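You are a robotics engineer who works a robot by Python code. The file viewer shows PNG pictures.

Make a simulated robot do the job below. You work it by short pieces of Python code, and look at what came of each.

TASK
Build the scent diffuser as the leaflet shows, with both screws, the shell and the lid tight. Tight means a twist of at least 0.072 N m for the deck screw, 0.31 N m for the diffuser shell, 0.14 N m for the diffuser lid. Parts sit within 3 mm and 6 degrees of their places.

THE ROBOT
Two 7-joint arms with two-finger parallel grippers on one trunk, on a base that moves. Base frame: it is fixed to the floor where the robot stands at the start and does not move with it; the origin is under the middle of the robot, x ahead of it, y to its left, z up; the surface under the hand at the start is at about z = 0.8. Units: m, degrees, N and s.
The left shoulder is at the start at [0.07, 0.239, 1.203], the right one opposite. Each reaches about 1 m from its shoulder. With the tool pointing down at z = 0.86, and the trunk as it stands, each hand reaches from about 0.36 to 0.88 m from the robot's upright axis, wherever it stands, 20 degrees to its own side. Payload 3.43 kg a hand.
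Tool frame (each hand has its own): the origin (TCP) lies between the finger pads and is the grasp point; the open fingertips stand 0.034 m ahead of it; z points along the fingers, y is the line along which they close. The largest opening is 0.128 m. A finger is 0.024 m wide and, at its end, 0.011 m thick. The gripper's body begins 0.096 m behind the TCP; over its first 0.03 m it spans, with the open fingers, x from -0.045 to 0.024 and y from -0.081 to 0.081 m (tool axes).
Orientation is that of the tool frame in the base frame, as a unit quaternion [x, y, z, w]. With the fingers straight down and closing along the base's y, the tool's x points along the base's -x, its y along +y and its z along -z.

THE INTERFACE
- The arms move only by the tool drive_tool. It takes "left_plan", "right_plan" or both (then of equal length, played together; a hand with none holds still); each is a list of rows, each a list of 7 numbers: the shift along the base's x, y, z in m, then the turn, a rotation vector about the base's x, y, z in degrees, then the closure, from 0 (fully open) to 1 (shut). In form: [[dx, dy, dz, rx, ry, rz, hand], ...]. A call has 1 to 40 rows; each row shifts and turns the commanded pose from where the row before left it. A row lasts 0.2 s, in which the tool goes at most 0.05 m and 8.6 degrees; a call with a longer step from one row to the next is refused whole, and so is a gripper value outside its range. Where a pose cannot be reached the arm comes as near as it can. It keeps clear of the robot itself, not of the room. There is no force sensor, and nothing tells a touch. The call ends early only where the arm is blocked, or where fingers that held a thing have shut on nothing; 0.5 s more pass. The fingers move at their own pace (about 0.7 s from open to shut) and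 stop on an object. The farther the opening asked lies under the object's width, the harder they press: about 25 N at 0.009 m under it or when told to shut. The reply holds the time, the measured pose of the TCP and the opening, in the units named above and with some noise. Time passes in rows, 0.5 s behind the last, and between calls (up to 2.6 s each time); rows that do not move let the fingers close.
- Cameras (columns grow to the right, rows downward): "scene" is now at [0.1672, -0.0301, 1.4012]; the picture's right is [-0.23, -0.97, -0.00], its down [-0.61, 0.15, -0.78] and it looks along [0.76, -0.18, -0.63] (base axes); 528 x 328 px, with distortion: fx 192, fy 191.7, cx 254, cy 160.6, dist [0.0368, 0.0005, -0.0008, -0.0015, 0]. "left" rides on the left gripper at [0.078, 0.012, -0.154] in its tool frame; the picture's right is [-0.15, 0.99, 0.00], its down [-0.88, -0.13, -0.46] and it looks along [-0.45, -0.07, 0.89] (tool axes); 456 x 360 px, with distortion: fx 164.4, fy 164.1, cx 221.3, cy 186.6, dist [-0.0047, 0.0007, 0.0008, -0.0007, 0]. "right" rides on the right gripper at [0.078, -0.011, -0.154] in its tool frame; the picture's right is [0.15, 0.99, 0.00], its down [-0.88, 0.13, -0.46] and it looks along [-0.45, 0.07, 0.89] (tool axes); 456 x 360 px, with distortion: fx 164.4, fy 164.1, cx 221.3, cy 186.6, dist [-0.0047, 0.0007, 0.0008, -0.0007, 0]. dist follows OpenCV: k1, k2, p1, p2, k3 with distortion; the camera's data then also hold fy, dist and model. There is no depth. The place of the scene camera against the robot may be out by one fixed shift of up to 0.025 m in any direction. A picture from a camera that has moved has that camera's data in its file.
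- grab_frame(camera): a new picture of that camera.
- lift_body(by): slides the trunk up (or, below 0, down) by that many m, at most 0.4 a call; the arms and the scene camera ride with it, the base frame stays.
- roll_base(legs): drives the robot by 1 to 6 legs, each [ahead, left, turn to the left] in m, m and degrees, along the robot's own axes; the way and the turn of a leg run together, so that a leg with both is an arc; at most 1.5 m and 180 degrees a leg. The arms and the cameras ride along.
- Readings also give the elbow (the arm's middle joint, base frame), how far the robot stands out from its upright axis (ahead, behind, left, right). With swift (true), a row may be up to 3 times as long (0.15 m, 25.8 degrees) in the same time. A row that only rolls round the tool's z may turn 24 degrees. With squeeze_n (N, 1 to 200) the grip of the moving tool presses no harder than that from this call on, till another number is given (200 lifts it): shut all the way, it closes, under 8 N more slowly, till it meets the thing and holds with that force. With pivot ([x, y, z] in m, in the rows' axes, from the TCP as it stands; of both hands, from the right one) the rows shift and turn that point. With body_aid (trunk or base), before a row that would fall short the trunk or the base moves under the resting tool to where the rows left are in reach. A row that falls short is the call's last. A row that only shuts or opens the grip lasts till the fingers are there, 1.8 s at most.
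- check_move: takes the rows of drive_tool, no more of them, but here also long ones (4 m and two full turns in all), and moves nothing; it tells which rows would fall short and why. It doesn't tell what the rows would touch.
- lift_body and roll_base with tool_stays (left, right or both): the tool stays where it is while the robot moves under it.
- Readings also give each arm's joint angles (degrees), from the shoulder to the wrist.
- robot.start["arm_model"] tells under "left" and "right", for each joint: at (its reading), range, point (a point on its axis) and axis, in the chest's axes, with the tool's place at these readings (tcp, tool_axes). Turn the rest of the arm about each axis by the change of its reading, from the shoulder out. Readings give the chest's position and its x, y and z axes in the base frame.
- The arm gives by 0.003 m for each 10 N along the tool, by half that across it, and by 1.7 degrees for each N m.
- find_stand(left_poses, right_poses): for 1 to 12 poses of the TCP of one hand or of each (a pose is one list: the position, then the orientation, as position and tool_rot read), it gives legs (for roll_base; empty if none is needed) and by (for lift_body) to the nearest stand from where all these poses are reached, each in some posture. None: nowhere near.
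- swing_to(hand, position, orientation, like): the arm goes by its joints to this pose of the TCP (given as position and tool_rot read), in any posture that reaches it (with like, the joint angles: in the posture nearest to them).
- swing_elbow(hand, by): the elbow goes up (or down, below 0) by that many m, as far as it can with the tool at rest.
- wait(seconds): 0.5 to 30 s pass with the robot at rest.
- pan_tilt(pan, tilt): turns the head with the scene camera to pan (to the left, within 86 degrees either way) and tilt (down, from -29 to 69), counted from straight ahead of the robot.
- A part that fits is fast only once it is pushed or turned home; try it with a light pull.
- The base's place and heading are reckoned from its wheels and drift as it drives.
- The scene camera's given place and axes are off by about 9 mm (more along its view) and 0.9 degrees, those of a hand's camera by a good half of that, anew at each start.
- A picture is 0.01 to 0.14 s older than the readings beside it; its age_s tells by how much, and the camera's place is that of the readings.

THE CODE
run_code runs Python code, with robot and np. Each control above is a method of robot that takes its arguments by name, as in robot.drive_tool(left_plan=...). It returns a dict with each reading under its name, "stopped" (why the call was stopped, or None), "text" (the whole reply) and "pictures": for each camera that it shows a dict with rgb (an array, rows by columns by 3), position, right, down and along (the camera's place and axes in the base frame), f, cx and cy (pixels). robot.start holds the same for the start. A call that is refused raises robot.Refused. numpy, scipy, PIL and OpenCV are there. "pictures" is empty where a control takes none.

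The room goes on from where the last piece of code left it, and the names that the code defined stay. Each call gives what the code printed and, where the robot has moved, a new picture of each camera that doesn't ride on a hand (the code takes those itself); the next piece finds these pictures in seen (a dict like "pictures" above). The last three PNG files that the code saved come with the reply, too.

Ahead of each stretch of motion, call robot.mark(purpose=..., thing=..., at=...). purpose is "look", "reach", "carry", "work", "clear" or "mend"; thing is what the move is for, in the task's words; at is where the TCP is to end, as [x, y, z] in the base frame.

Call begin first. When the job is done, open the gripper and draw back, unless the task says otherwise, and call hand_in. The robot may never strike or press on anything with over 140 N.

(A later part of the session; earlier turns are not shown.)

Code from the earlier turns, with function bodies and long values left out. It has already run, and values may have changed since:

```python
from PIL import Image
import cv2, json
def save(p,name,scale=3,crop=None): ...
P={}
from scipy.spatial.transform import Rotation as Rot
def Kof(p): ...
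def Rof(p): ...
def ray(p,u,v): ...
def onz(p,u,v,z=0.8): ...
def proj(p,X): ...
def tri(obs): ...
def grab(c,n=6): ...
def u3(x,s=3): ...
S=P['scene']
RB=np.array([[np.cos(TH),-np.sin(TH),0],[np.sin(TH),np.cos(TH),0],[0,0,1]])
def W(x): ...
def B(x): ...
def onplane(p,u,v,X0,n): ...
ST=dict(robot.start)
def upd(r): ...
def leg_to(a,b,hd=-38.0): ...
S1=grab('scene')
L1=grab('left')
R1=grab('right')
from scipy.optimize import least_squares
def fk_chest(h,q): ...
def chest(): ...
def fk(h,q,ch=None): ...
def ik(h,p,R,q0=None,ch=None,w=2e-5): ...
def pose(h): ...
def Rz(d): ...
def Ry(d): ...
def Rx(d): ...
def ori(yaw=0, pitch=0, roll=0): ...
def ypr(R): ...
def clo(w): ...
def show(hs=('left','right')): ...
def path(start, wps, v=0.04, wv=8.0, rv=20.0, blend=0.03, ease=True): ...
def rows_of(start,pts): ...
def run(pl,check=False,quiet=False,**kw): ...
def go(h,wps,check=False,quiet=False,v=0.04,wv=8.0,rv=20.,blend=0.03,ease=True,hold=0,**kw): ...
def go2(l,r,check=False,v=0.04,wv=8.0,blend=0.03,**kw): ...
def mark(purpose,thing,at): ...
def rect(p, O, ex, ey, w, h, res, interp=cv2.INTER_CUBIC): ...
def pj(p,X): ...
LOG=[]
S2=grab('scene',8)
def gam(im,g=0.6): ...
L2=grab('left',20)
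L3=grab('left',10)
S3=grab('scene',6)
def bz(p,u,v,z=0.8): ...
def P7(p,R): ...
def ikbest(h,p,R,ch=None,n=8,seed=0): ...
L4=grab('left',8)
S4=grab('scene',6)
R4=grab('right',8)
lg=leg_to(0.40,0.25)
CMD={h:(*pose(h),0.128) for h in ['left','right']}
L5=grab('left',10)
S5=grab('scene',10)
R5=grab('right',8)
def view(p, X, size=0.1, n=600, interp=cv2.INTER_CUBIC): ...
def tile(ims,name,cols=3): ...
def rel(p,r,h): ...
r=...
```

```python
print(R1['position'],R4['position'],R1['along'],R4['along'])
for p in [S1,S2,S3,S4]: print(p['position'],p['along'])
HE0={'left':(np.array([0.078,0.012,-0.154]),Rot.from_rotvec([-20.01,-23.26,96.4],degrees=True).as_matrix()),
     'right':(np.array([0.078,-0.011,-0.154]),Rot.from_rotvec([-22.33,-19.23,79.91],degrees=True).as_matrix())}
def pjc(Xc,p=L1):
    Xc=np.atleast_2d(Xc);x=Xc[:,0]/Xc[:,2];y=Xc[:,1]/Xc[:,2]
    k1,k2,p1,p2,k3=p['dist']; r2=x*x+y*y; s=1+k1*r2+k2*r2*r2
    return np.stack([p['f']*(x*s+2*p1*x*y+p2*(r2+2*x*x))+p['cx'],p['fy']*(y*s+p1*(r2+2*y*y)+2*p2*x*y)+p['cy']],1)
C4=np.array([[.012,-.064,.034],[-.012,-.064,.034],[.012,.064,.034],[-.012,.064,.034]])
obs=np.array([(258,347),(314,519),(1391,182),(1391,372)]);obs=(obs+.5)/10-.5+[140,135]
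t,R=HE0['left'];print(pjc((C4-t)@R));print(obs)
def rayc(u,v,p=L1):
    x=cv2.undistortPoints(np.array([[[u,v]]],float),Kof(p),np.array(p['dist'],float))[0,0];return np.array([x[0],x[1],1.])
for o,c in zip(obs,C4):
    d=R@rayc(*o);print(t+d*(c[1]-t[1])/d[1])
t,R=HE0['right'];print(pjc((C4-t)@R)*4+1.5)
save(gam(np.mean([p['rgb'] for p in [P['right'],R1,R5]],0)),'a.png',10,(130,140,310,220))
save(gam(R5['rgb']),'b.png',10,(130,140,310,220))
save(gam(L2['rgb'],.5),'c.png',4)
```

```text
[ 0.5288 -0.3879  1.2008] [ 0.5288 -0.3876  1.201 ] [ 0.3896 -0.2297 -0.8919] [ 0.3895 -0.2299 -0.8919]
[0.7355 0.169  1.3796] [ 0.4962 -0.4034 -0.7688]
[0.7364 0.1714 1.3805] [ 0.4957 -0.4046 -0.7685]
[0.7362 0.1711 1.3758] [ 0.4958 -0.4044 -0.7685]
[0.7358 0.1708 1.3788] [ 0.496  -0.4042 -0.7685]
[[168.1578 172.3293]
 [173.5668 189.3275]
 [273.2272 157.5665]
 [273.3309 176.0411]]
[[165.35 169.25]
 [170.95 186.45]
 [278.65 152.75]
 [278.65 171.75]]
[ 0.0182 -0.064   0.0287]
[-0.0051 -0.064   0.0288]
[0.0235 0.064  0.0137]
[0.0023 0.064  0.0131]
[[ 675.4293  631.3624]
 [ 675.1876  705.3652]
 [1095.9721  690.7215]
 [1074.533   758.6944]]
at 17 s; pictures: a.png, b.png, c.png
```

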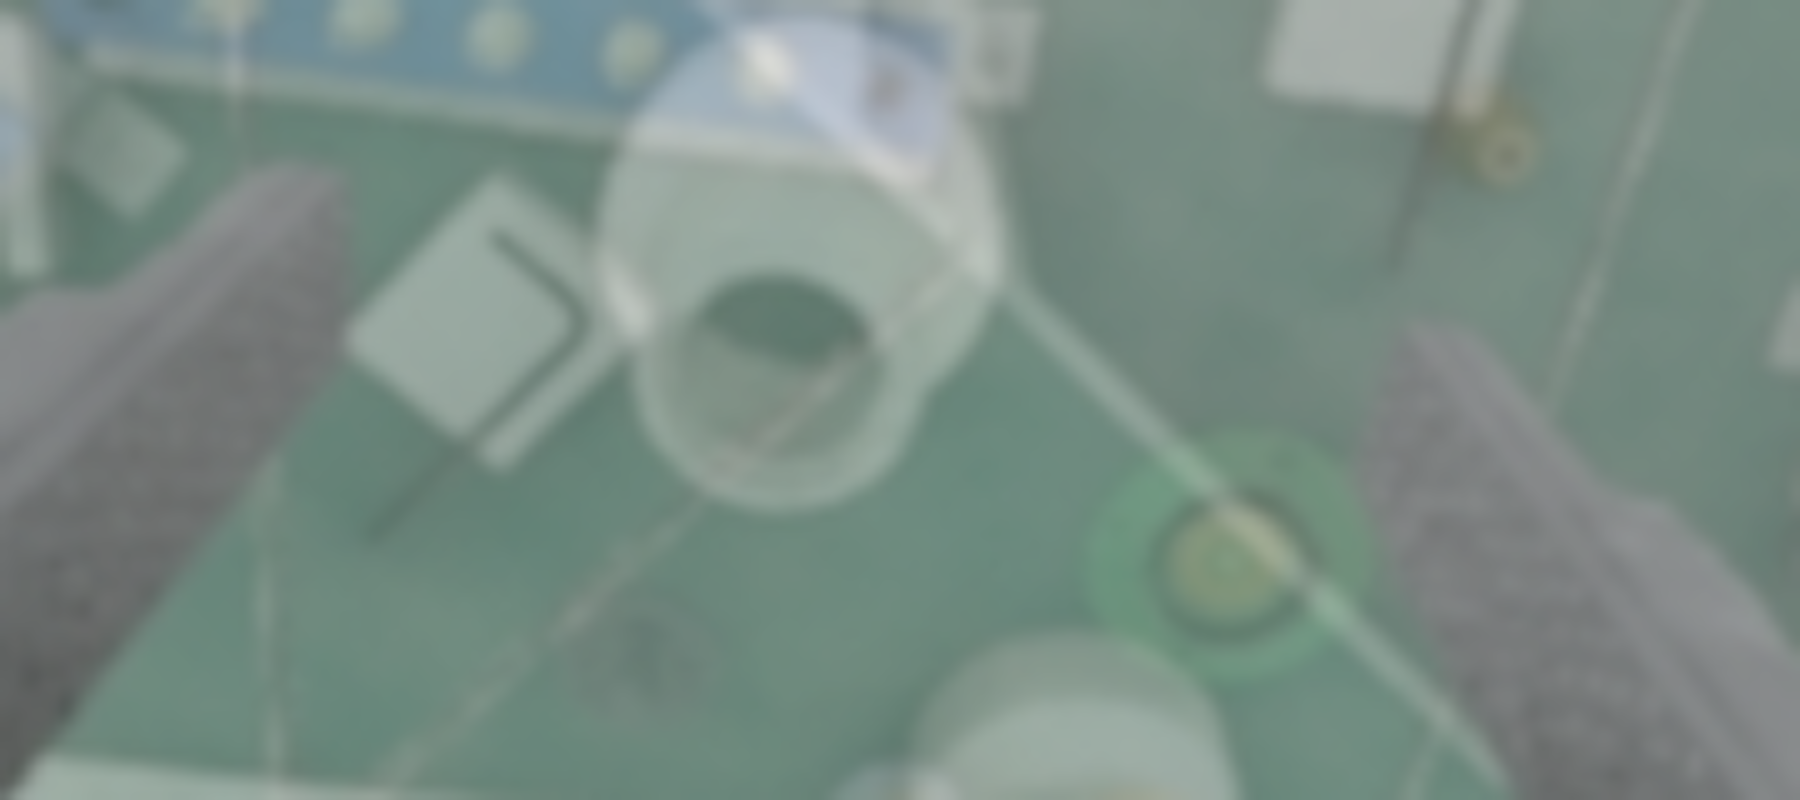

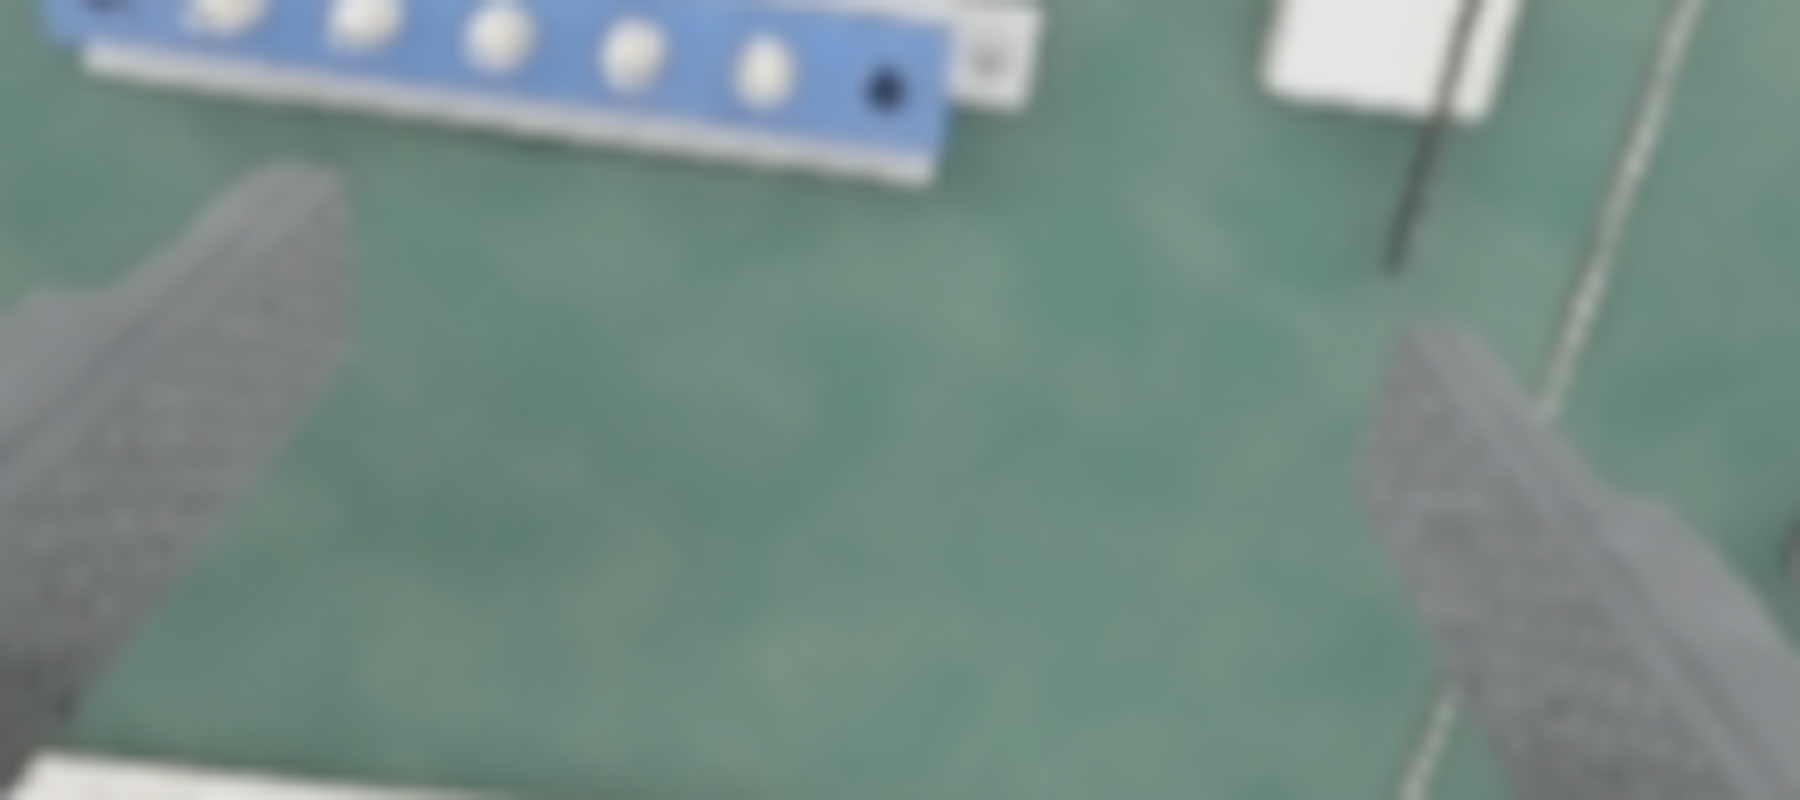

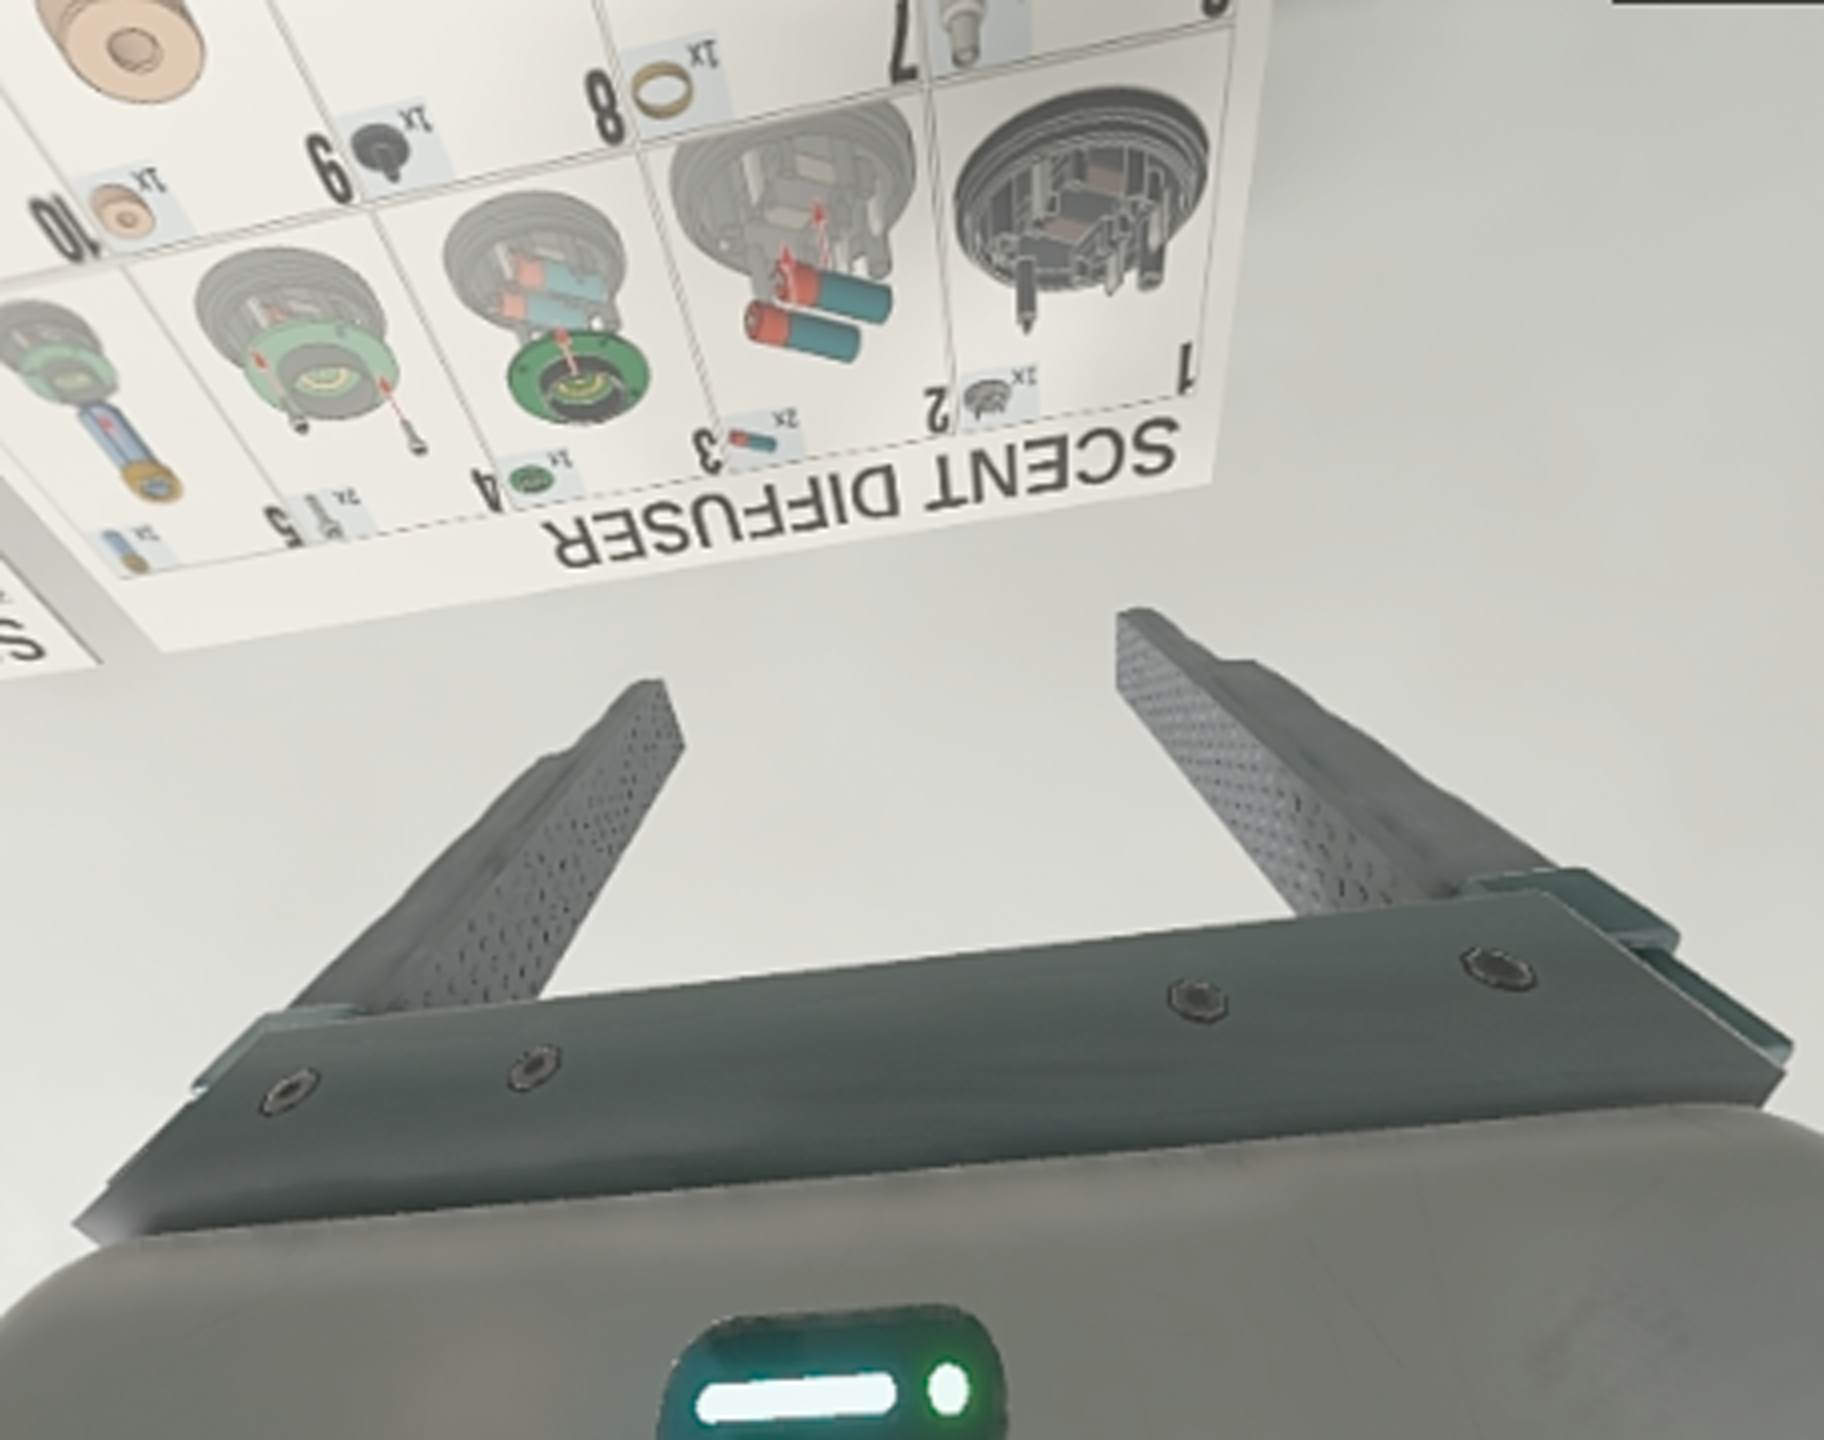

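```python
from scipy import ndimage as ndi
def imf(p): return p['f32'] if 'f32' in p else p['rgb'].astype(np.float32)
def samp(im,uv):
    return np.stack([ndi.map_coordinates(im[...,c],[uv[...,1],uv[...,0]],order=3,mode='nearest') for c in range(im.shape[2])],-1)
def edges(im,uv,nr,rng=2.5,wt=None):
    # strongest edge along the normals; wt: signed colour weights (rise along normal)
    s=np.arange(-rng-.5,rng+.51,0.1); V=samp(im,uv[:,None]+nr[:,None]*s[None,:,None])
    D=V[:,10:]-V[:,:-10]; s=s[5:-5]
    g=np.linalg.norm(D,axis=2) if wt is None else D@np.array(wt,float)
    k=np.argmax(g,1); ok=(k>0)&(k<len(s)-1); k=np.clip(k,1,len(s)-2); i=np.arange(len(k))
    a,b,c=g[i,k-1],g[i,k],g[i,k+1]; off=s[k]+0.1*np.clip(0.5*(a-c)/(a-2*b+c-1e-9),-1,1)
    return uv+nr*off[:,None],b*ok
def linepts(im,A,Bq,n=30,rng=2,wt=None):
    A=np.array(A,float);Bq=np.array(Bq,float);uv=A+np.linspace(0,1,n)[:,None]*(Bq-A);d=(Bq-A)/np.linalg.norm(Bq-A)
    e,g=edges(im,uv,np.tile([-d[1],d[0]],(n,1)),rng,wt);e=e[g>0.3*np.median(g)]
    for _ in range(3):
        c=e.mean(0);nn=np.linalg.svd(e-c)[2][1];r=(e-c)@nn;e=e[np.abs(r)<max(0.15,2.2*r.std())]
    return e,r.std()
u4=lambda *a:(np.array(a,float)+.5)/4-.5
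im=imf(L2)
FL={}
for k,(A,Bq) in dict(far_m=((680,757),(545,985)),tip_m=((665,688),(682,738)),far_p=((1123,698),(1290,908)),tip_p=((1116,620),(1116,680)),near_p=((1135,624),(1420,864)),hous=((560,998),(1280,917))).items():
    FL[k],s=linepts(im,u4(*A),u4(*Bq));print(k,len(FL[k]),s)
im=imf(L1)
FL['near_m'],s=linepts(im,u4(655,688),u4(395,1000));print(s)
def blob(im,u,v,r,sign=-1,wt=(1,1,1)):
    g=im@np.array(wt,float)*sign
    for _ in range(5):
        yy,xx=np.mgrid[:g.shape[0],:g.shape[1]];d=np.hypot(xx-u,yy-v);ring=(d>r)&(d<r+2)
        co=np.linalg.lstsq(np.c_[xx[ring],yy[ring],np.ones(ring.sum())],g[ring],rcond=None)[0]
        w=(g-(co[0]*xx+co[1]*yy+co[2]))*(d<=r);m=np.percentile(w[d<=r],95);w=np.clip((w-.2*m)/(.4*m),0,1)
        u=(w*xx).sum()/w.sum();v=(w*yy).sum()/w.sum()
    return np.array([u,v])
SCL=np.array([blob(imf(L5),*u4(*x),11) for x in [(290,1092),(535,1068),(1198,1000),(1500,970)]]);print(SCL*4+1.5)
SCR=np.array([blob(imf(R5),*u4(*x),9) for x in [(369,938),(605,962),(1135,1016),(1335,1037)]]);print(SCR*4+1.5)
FR={}
ur=lambda *a:(np.array(a,float)+.5)/10-.5+[130,140]
ims=imf(R5);chroma=(ims[...,1]-ims[...,0])[...,None]
for k,(A,Bq,im) in dict(far_m=(ur(335,375),ur(80,705),chroma),tip_m=(ur(352,205),ur(354,325),chroma),far_p=(ur(1368,515),ur(1440,670),chroma),tip_p=(ur(1398,345),ur(1362,455),chroma),near_m=(ur(325,200),ur(10,515),ims),near_p=(ur(1425,350),ur(1740,780),ims),hous=(u4(530,900),u4(930,941),ims)).items():
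    FR[k],s=linepts(im,A,Bq);print(k,len(FR[k]),s)
def ov(p,pts,name,sc=4,crop=None,g=0.6,cols=None):
    crop=crop or (0,0,p['rgb'].shape[1],p['rgb'].shape[0])
    im=cv2.resize(gam(p['rgb'],g)[crop[1]:crop[3],crop[0]:crop[2]],None,fx=sc,fy=sc,interpolation=cv2.INTER_CUBIC)
    for i,e in enumerate(pts):
        c=(cols or [(255,0,0),(255,255,0),(0,255,255),(255,0,255),(0,255,0),(0,0,255)]);c=c[i%len(c)]
        for q in e: cv2.circle(im,(int(round(((q[0]-crop[0]+.5)*sc-.5)*16)),int(round(((q[1]-crop[1]+.5)*sc-.5)*16))),20,c,-1,cv2.LINE_AA,4)
    if name: Image.fromarray(im).save(name)
    return im
ov(L1,list(FL.values())+[SCL],'a.png',5,(50,140,400,300));ov(R5,list(FR.values())+[SCR],'b.png',5,(50,140,400,300));
```

```text
far_m 27 0.0668187126624157
tip_m 30 0.08212580717512452
far_p 30 0.04594099398426244
tip_p 30 0.03626807377590444
near_p 22 0.6181332780399531
hous 28 0.13216240802076817
0.050383457544023964
[[ 290.4105 1092.8765]
 [ 534.4526 1068.1697]
 [1195.0574 1001.2604]
 [1493.7817  970.397 ]]
[[ 367.9205  938.5771]
 [ 604.6194  962.4955]
 [1134.8633 1017.7908]
 [1335.0544 1037.8977]]
far_m 27 0.10695676507573994
tip_m 26 0.0889195671965613
far_p 27 0.06149519978906407
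tip_p 30 0.08336533187431361
near_m 24 0.18044664176954725
near_p 26 0.15723053845078613
hous 30 0.12104410395951488
at 17 s; pictures: a.png, b.png
```

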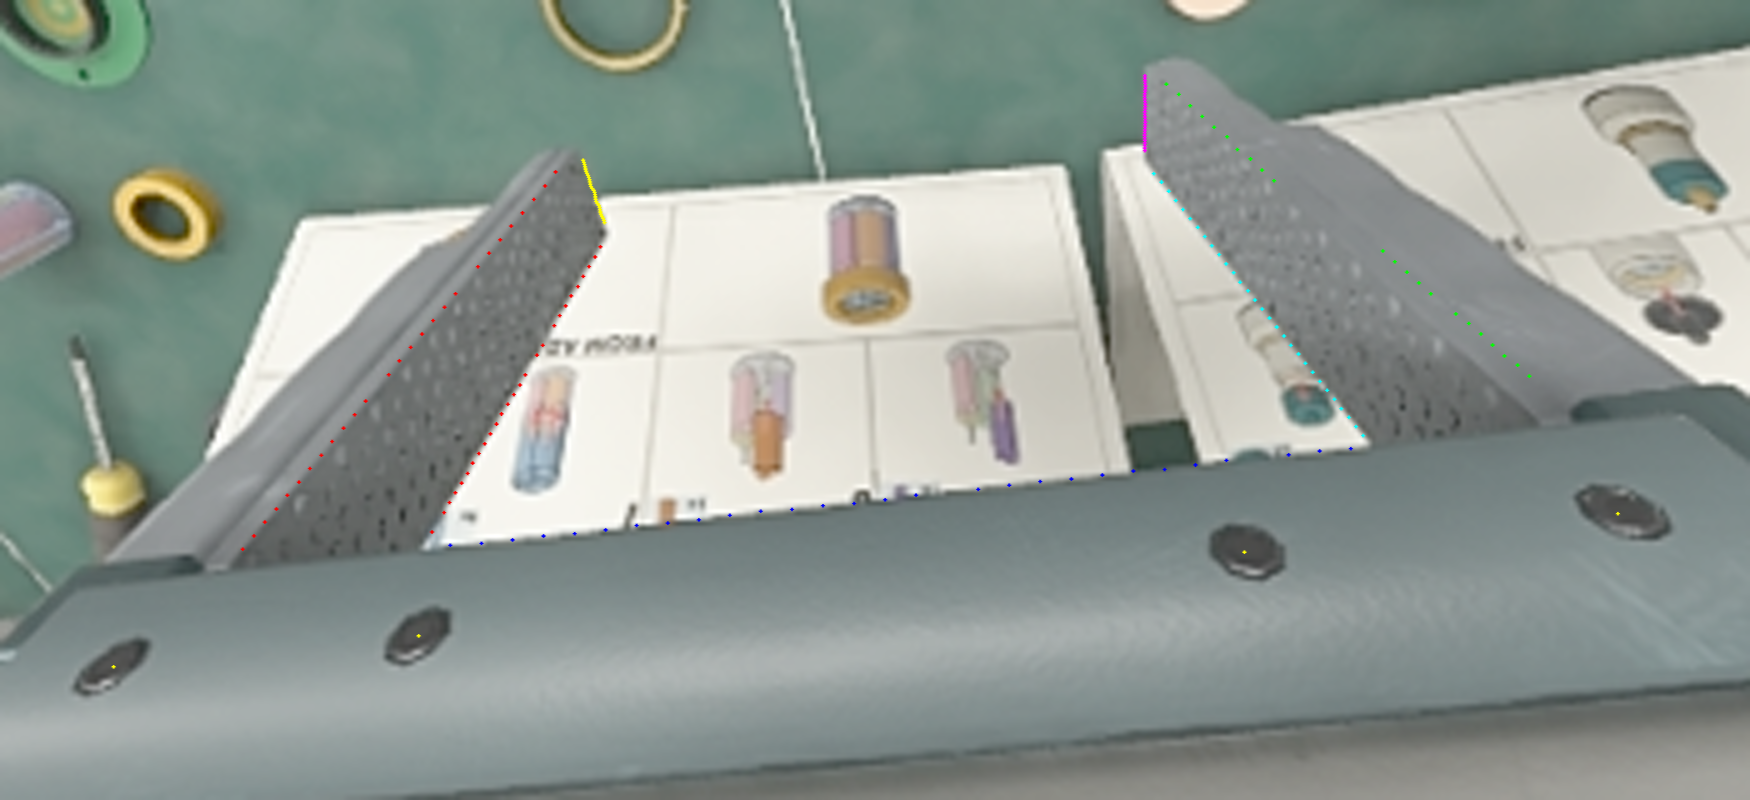

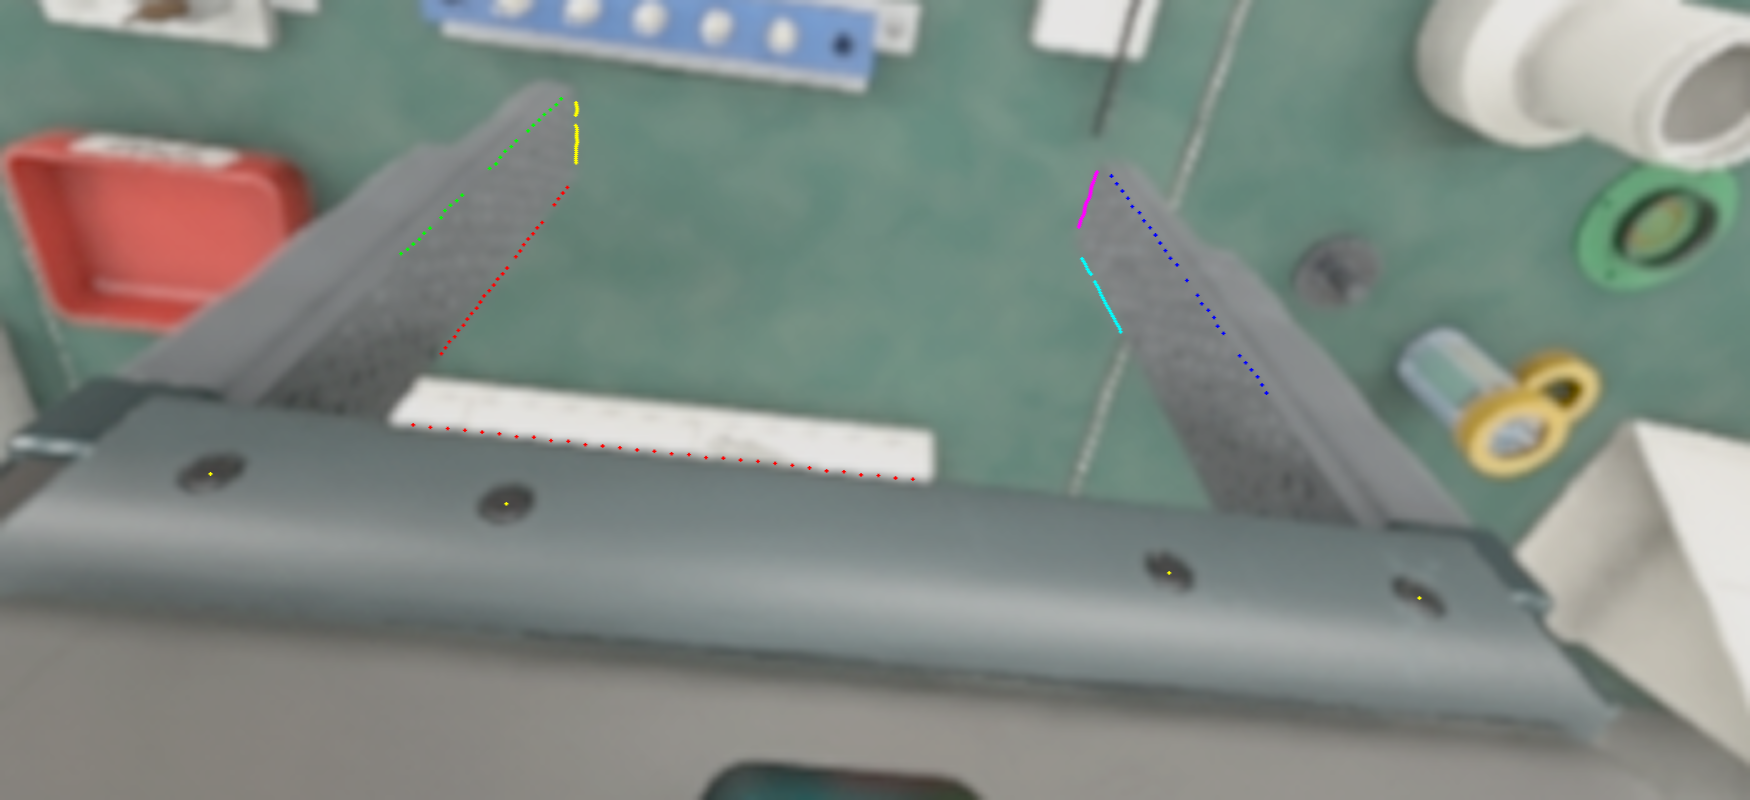

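```python
FL['near_p'],s=linepts(imf(L2),u4(1128,619),u4(1300,763),rng=1.5,wt=(1,1,1));print(s)
def raysc(uv,p=L1):
    x=cv2.undistortPoints(np.array(uv,float).reshape(-1,1,2),Kof(p),np.array(p['dist'],float))[:,0];return np.c_[x,np.ones(len(x))]
FRAY={'left':{k:raysc(v) for k,v in FL.items()},'right':{k:raysc(v) for k,v in FR.items()}};SC={'left':SCL,'right':SCR}
def he_of(h,x): return HE0[h][0]+x[:3]*1e-3, Rot.from_rotvec(x[3:6],degrees=True).as_matrix()@HE0[h][1]
def fing_res(h,t,R,g):
    # g (mm): half width at tip, half width at z=-60, screw x,z,y1,y2, housing z, tip z, half opening
    g=g*1e-3;w0,w1,sx,sz,y1,y2,hz,tz,ho=g;out=[]
    Ls={'hous':([sx,-.05,hz],[sx,.05,hz])}
    for n,s in [('m',-1),('p',1)]:
        Ls['far_'+n]=([-w0,s*ho,tz],[-w1,s*ho,-.06]);Ls['near_'+n]=([w0,s*ho,tz],[w1,s*ho,-.06]);Ls['tip_'+n]=([w0,s*ho,tz],[-w0,s*ho,tz])
    for k,(A,Bq) in Ls.items():
        n=np.cross((np.array(A)-t)@R,(np.array(Bq)-t)@R);n/=np.linalg.norm(n[:2]);r=FRAY[h][k]@n*164.3
        out.append(r*np.sqrt(2/len(r))/(0.3 if 'near' in k else 0.15))
    out.append((pjc((np.array([[sx,y,sz] for y in(-y2,-y1,y1,y2)])-t)@R)-SC[h]).ravel()/0.3)
    return np.concatenate(out)
def f(x):
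    return np.r_[fing_res('left',*he_of('left',x[:6]),x[12:]),fing_res('right',*he_of('right',x[6:12]),x[12:]),x[:3]/5,x[3:6]/.5,x[6:9]/5,x[9:12]/.5,(x[19]-34)/.3,(x[20]-63.95)/.1]
s=least_squares(f,np.r_[np.zeros(12),12,12,24,-105,35,65,-96,34,64])
sd=np.sqrt(np.diag(np.linalg.inv(s.jac.T@s.jac)))
print(s.cost);print(s.x[:6],s.x[6:12],s.x[12:],sep='\n');print(sd)
HX=s.x.copy();HE={'left':he_of('left',HX[:6]),'right':he_of('right',HX[6:12])}
```

```text
0.32716007115891815
21.43109483715505
[-8.3289 -1.644  11.6082  0.217  -0.3528  0.2403]
[-0.2756  3.068  -0.8355 -0.4137  0.0218 -0.1881]
[  11.7288   11.681    22.2176 -103.3958   29.0544   52.9011  -95.1547   33.9612   63.9658]
[0.3117 0.3185 0.4845 0.0685 0.1501 0.093  0.3684 0.2731 0.4903 0.0601 0.1528 0.0855 0.1747 0.1113 0.7635 0.7906 0.4483 0.8006 0.8918 0.2989 0.0996]
at 17 s; pictures: none, as the robot has not moved
```

```python
PICS=[]
def setpose(p,tp=None,tR=None):
    h=p['hand']; tp=p['tp'] if tp is None else tp; tR=p['tR'] if tR is None else tR
    t,R=HE[h]; p['position']=W(tp+tR@t); Rw=RB@tR@R; p['right'],p['down'],p['along']=Rw.T; p['up']=tp;p['uR']=tR; return p
def adopt(p,h,r=None,cmd=None):
    r=r or ST; p['hand']=h; p['tp']=B(r[h+'_position']); p['tR']=RB.T@Rot.from_quat(r[h+'_tool_rot']).as_matrix(); p['w']=r[h+'_width']; p['q']=r[h+'_joint angles']
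    Rc=Rot.from_matrix(RB.T@Rof(p).T).as_matrix(); p['gR']=Rc@HE0[h][1].T; p['gp']=B(p['position'])-p['gR']@HE0[h][0]; p['cmd']=cmd or CMD[h]; p['t']=r['t']
    return setpose(p)
def cam(h,n=8):
    p=grab(h,n)
    if h!='scene': adopt(p,h)
    p['id']=len(PICS); PICS.append(p); return p
adopt(L5,'left');adopt(R5,'right')
def top(p,c,w,h,res,grid=0.05,g=0.75):
    c=np.array(c,float);im=gam(rect(p,c,[0,-1,0],[-1,0,0],w,h,res),g);H,Wd=im.shape[:2]
    if grid:
        for b in np.arange(np.ceil((c[1]-w/2)/grid),np.floor((c[1]+w/2)/grid)+1)*grid:
            x=int(round(Wd/2-(b-c[1])/res));cv2.putText(im,'%.3g'%b,(x-15,14),0,0.45,(255,255,0),1)
            for a in np.arange(np.ceil((c[0]-h/2)/grid),np.floor((c[0]+h/2)/grid)+1)*grid:
                y=int(round(H/2-(a-c[0])/res));cv2.drawMarker(im,(x,y),(255,0,255),0,7,1);cv2.putText(im,'%.3g'%a,(2,y+4),0,0.45,(255,255,0),1)
    return im
save(top(S5,[0.98,0.2,0.8],0.8,0.64,0.0005),'a.png',1)
save(top(L5,[0.88,0.35,0.8],0.5,0.4,0.0004),'b.png',1)
save(top(R5,[0.88,0.1,0.8],0.5,0.4,0.0004),'c.png',1)
```

```text
at 17 s; pictures: a.png, b.png, c.png
```

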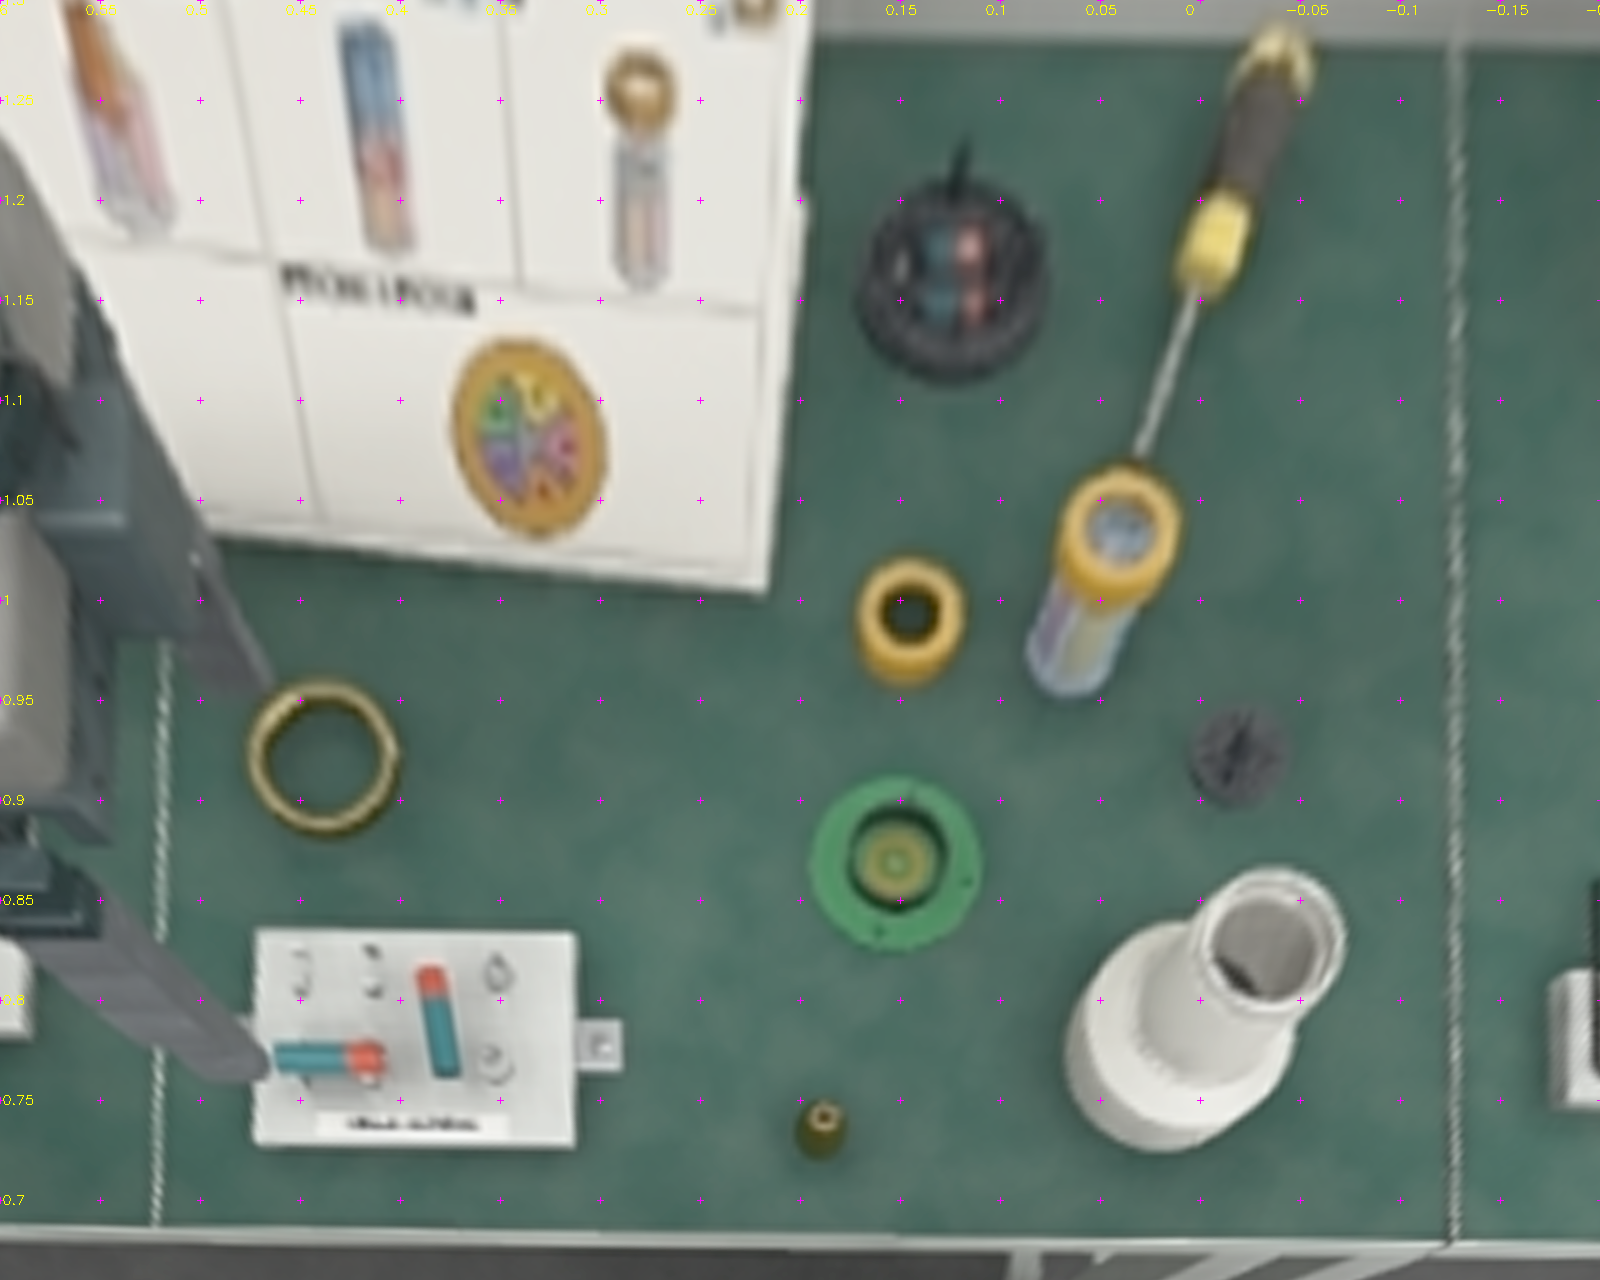

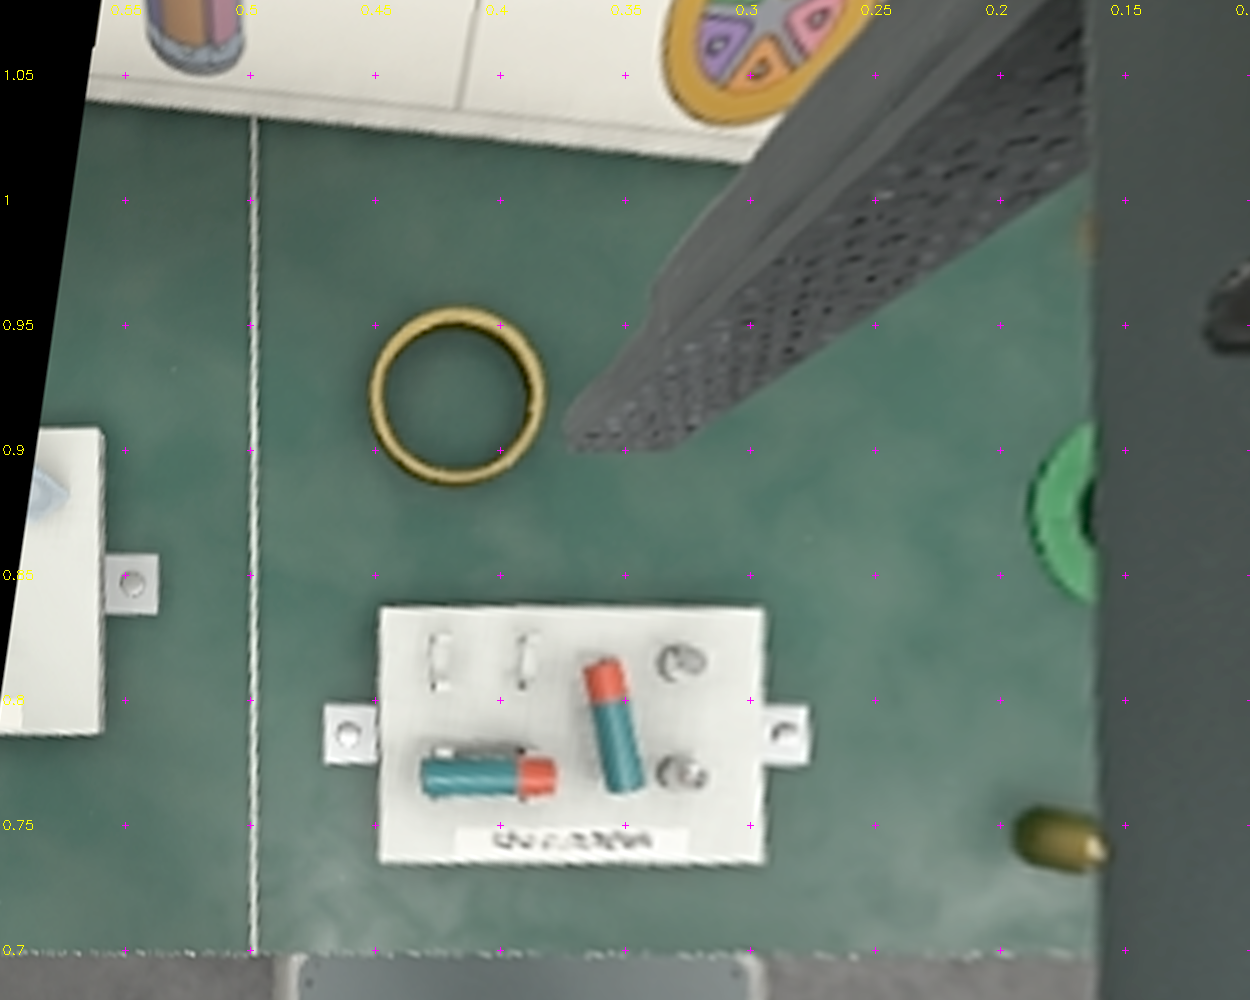

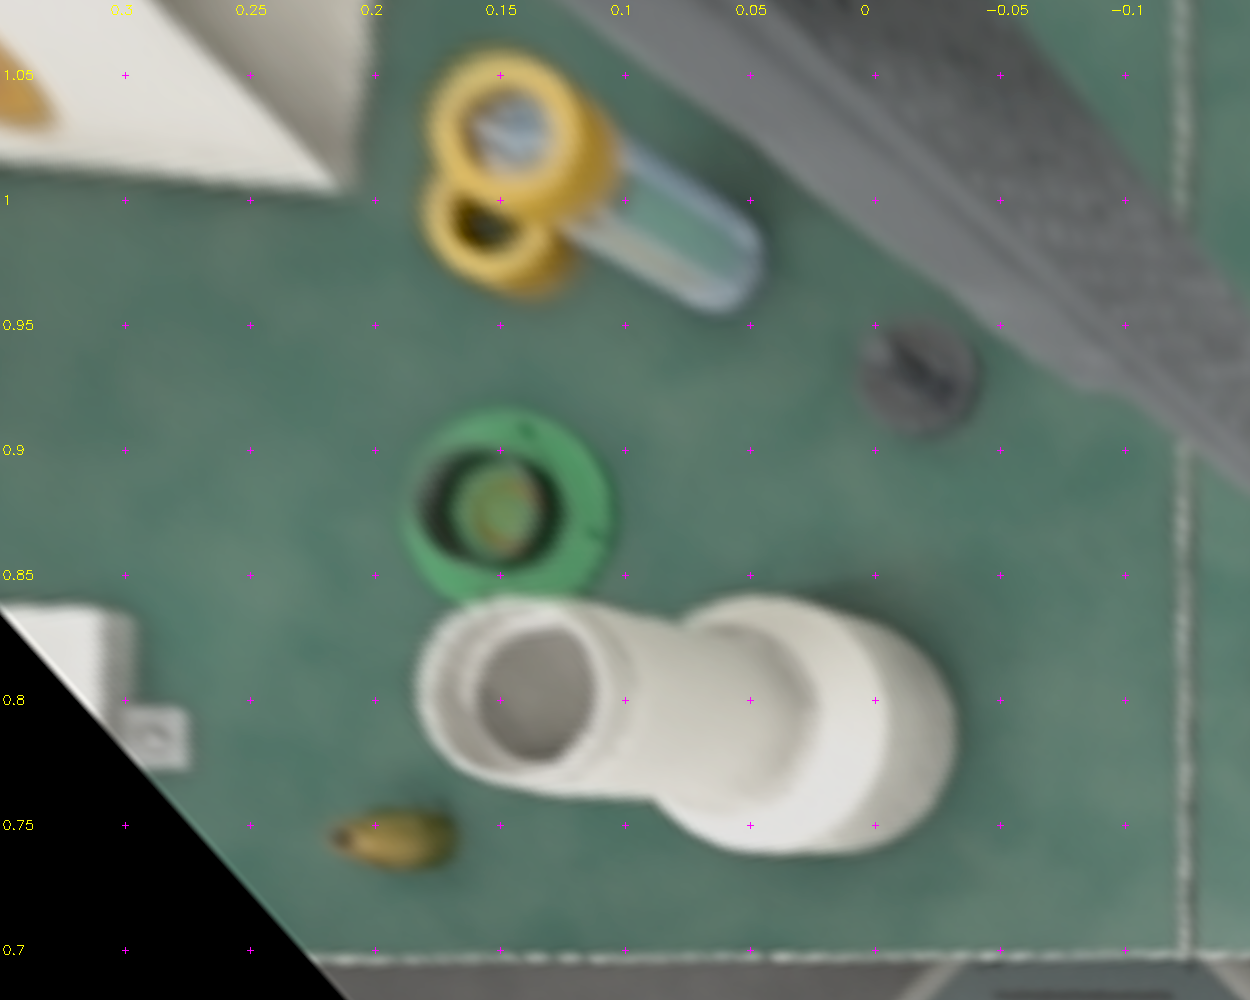

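```python
wp=[([1.02,0.0,1.02],ori(40,5)),([1.14,0.10,0.93],ori(65,5))]
go('right',wp+[([1.156,0.118,0.836],ori(65,5)),([1.13,0.10,0.93],),([0.96,0.15,0.93],ori(110,5)),([0.915,0.285,0.87],ori(157,5)),([0.915,0.285,0.836],)],check=True)
```

```text
32 rows; right hand would fall short: row 12, 13, 14, 15, 16, 17, 28, 29, 30, 31 (row 12: joint 1, 2 at its end (1 is at the shoulder); short by 0.022 m and 3.0 degrees; another posture of the arm reaches the last pose; with body_aid the robot looks for a place from which the rows are in reach)
at 17 s; pictures: scene
```

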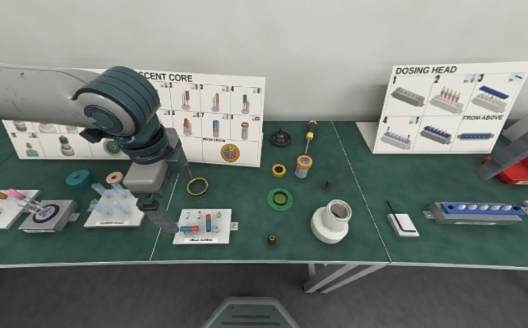

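```python
pt=np.array([0.98,-0.01,1.03]);Rt=ori(50,5)
q1,e=ik('right',pt,Rt,[95,50,-90,100,100,-85,20]);print(q1,e)
q0=np.array(ST['right_joint angles'])
for s in np.linspace(0,1,9):
    p,R,pts=fk('right',q0+(q1-q0)*s);print(round(s,2),p,np.round(ypr(R)),'elbow',pts[3],'wrist',pts[5])
```

```text
[ 97.6382  48.6965 -90.7337 108.3846  95.5664 -88.2159   9.4941] 9.450394302871324e-07
0.0 [ 0.8163 -0.3126  1.0494] [-0.  0.  0.] elbow [ 0.4937 -0.4154  1.2942] wrist [ 0.8158 -0.3129  1.2854]
0.12 [ 0.816 -0.305  1.017] [-0.  1.  6.] elbow [ 0.4862 -0.4238  1.2441] wrist [ 0.811  -0.33    1.2517]
0.25 [ 0.8297 -0.2783  0.9874] [ 2.  2. 12.] elbow [ 0.4995 -0.425   1.1964] wrist [ 0.8222 -0.3264  1.2183]
0.38 [ 0.8541 -0.2368  0.9668] [ 7.  4. 16.] elbow [ 0.5313 -0.419   1.1583] wrist [ 0.847  -0.3031  1.1932]
0.5 [ 0.8838 -0.1859  0.9586] [14.  6. 18.] elbow [ 0.577  -0.4063  1.1356] wrist [ 0.8797 -0.2628  1.1817]
0.62 [ 0.9135 -0.1318  0.963 ] [23.  8. 18.] elbow [ 0.6306 -0.3872  1.1323] wrist [ 0.9133 -0.2095  1.1859]
0.75 [ 0.9398 -0.0808  0.9779] [32.  9. 14.] elbow [ 0.685  -0.3624  1.1499] wrist [ 0.9413 -0.1485  1.204 ]
0.88 [ 0.9615 -0.0387  1.0007] [42.  8.  8.] elbow [ 0.733  -0.3326  1.1878] wrist [ 0.9594 -0.0854  1.2321]
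1.0 [ 0.98 -0.01  1.03] [50.  5.  0.] elbow [ 0.7684 -0.2987  1.2429] wrist [ 0.9668 -0.0258  1.2651]
at 17 s; pictures: none, as the robot has not moved
```

```python
def swing(h,p,R,like=None):
    x=P7(p,R); kw={} if like is None else dict(like=[float(v) for v in like])
    r=upd(robot.swing_to(hand=h,position=x[:3],orientation=x[3:],**kw)); CMD[h]=(np.array(p,float),R,CMD[h][2]); show(h); return r
mark('reach','diffuser base',[1.156,0.118,0.836])
swing('right',pt,Rt,q1)
R6=cam('right');L6=cam('left');S6=cam('scene')
go('right',[([1.14,0.10,0.93],ori(65,5)),([1.156,0.118,0.836],ori(65,5)),([1.13,0.10,0.93],),([0.96,0.15,0.93],ori(110,5)),([0.915,0.285,0.87],ori(157,5)),([0.915,0.285,0.836],)],check=True)
save(R6,'a.png',4,(0,0,456,260));save(top(R6,[0.98,0.15,0.8],0.7,0.64,0.0005),'b.png',1)
```

```text
right t 22.8 p [ 0.9804 -0.0105  1.0297] ypr [49.94  4.85  0.07] w 0.1278 | meas-cmd mm [ 0.4 -0.5 -0.3] deg [-0.07  0.15 -0.05] q [96.0, 49.0, -87.5, 109.4, 95.0, -90.4, 10.5]
23 rows; every row is in reach
at 23 s; pictures: scene, a.png, b.png
```

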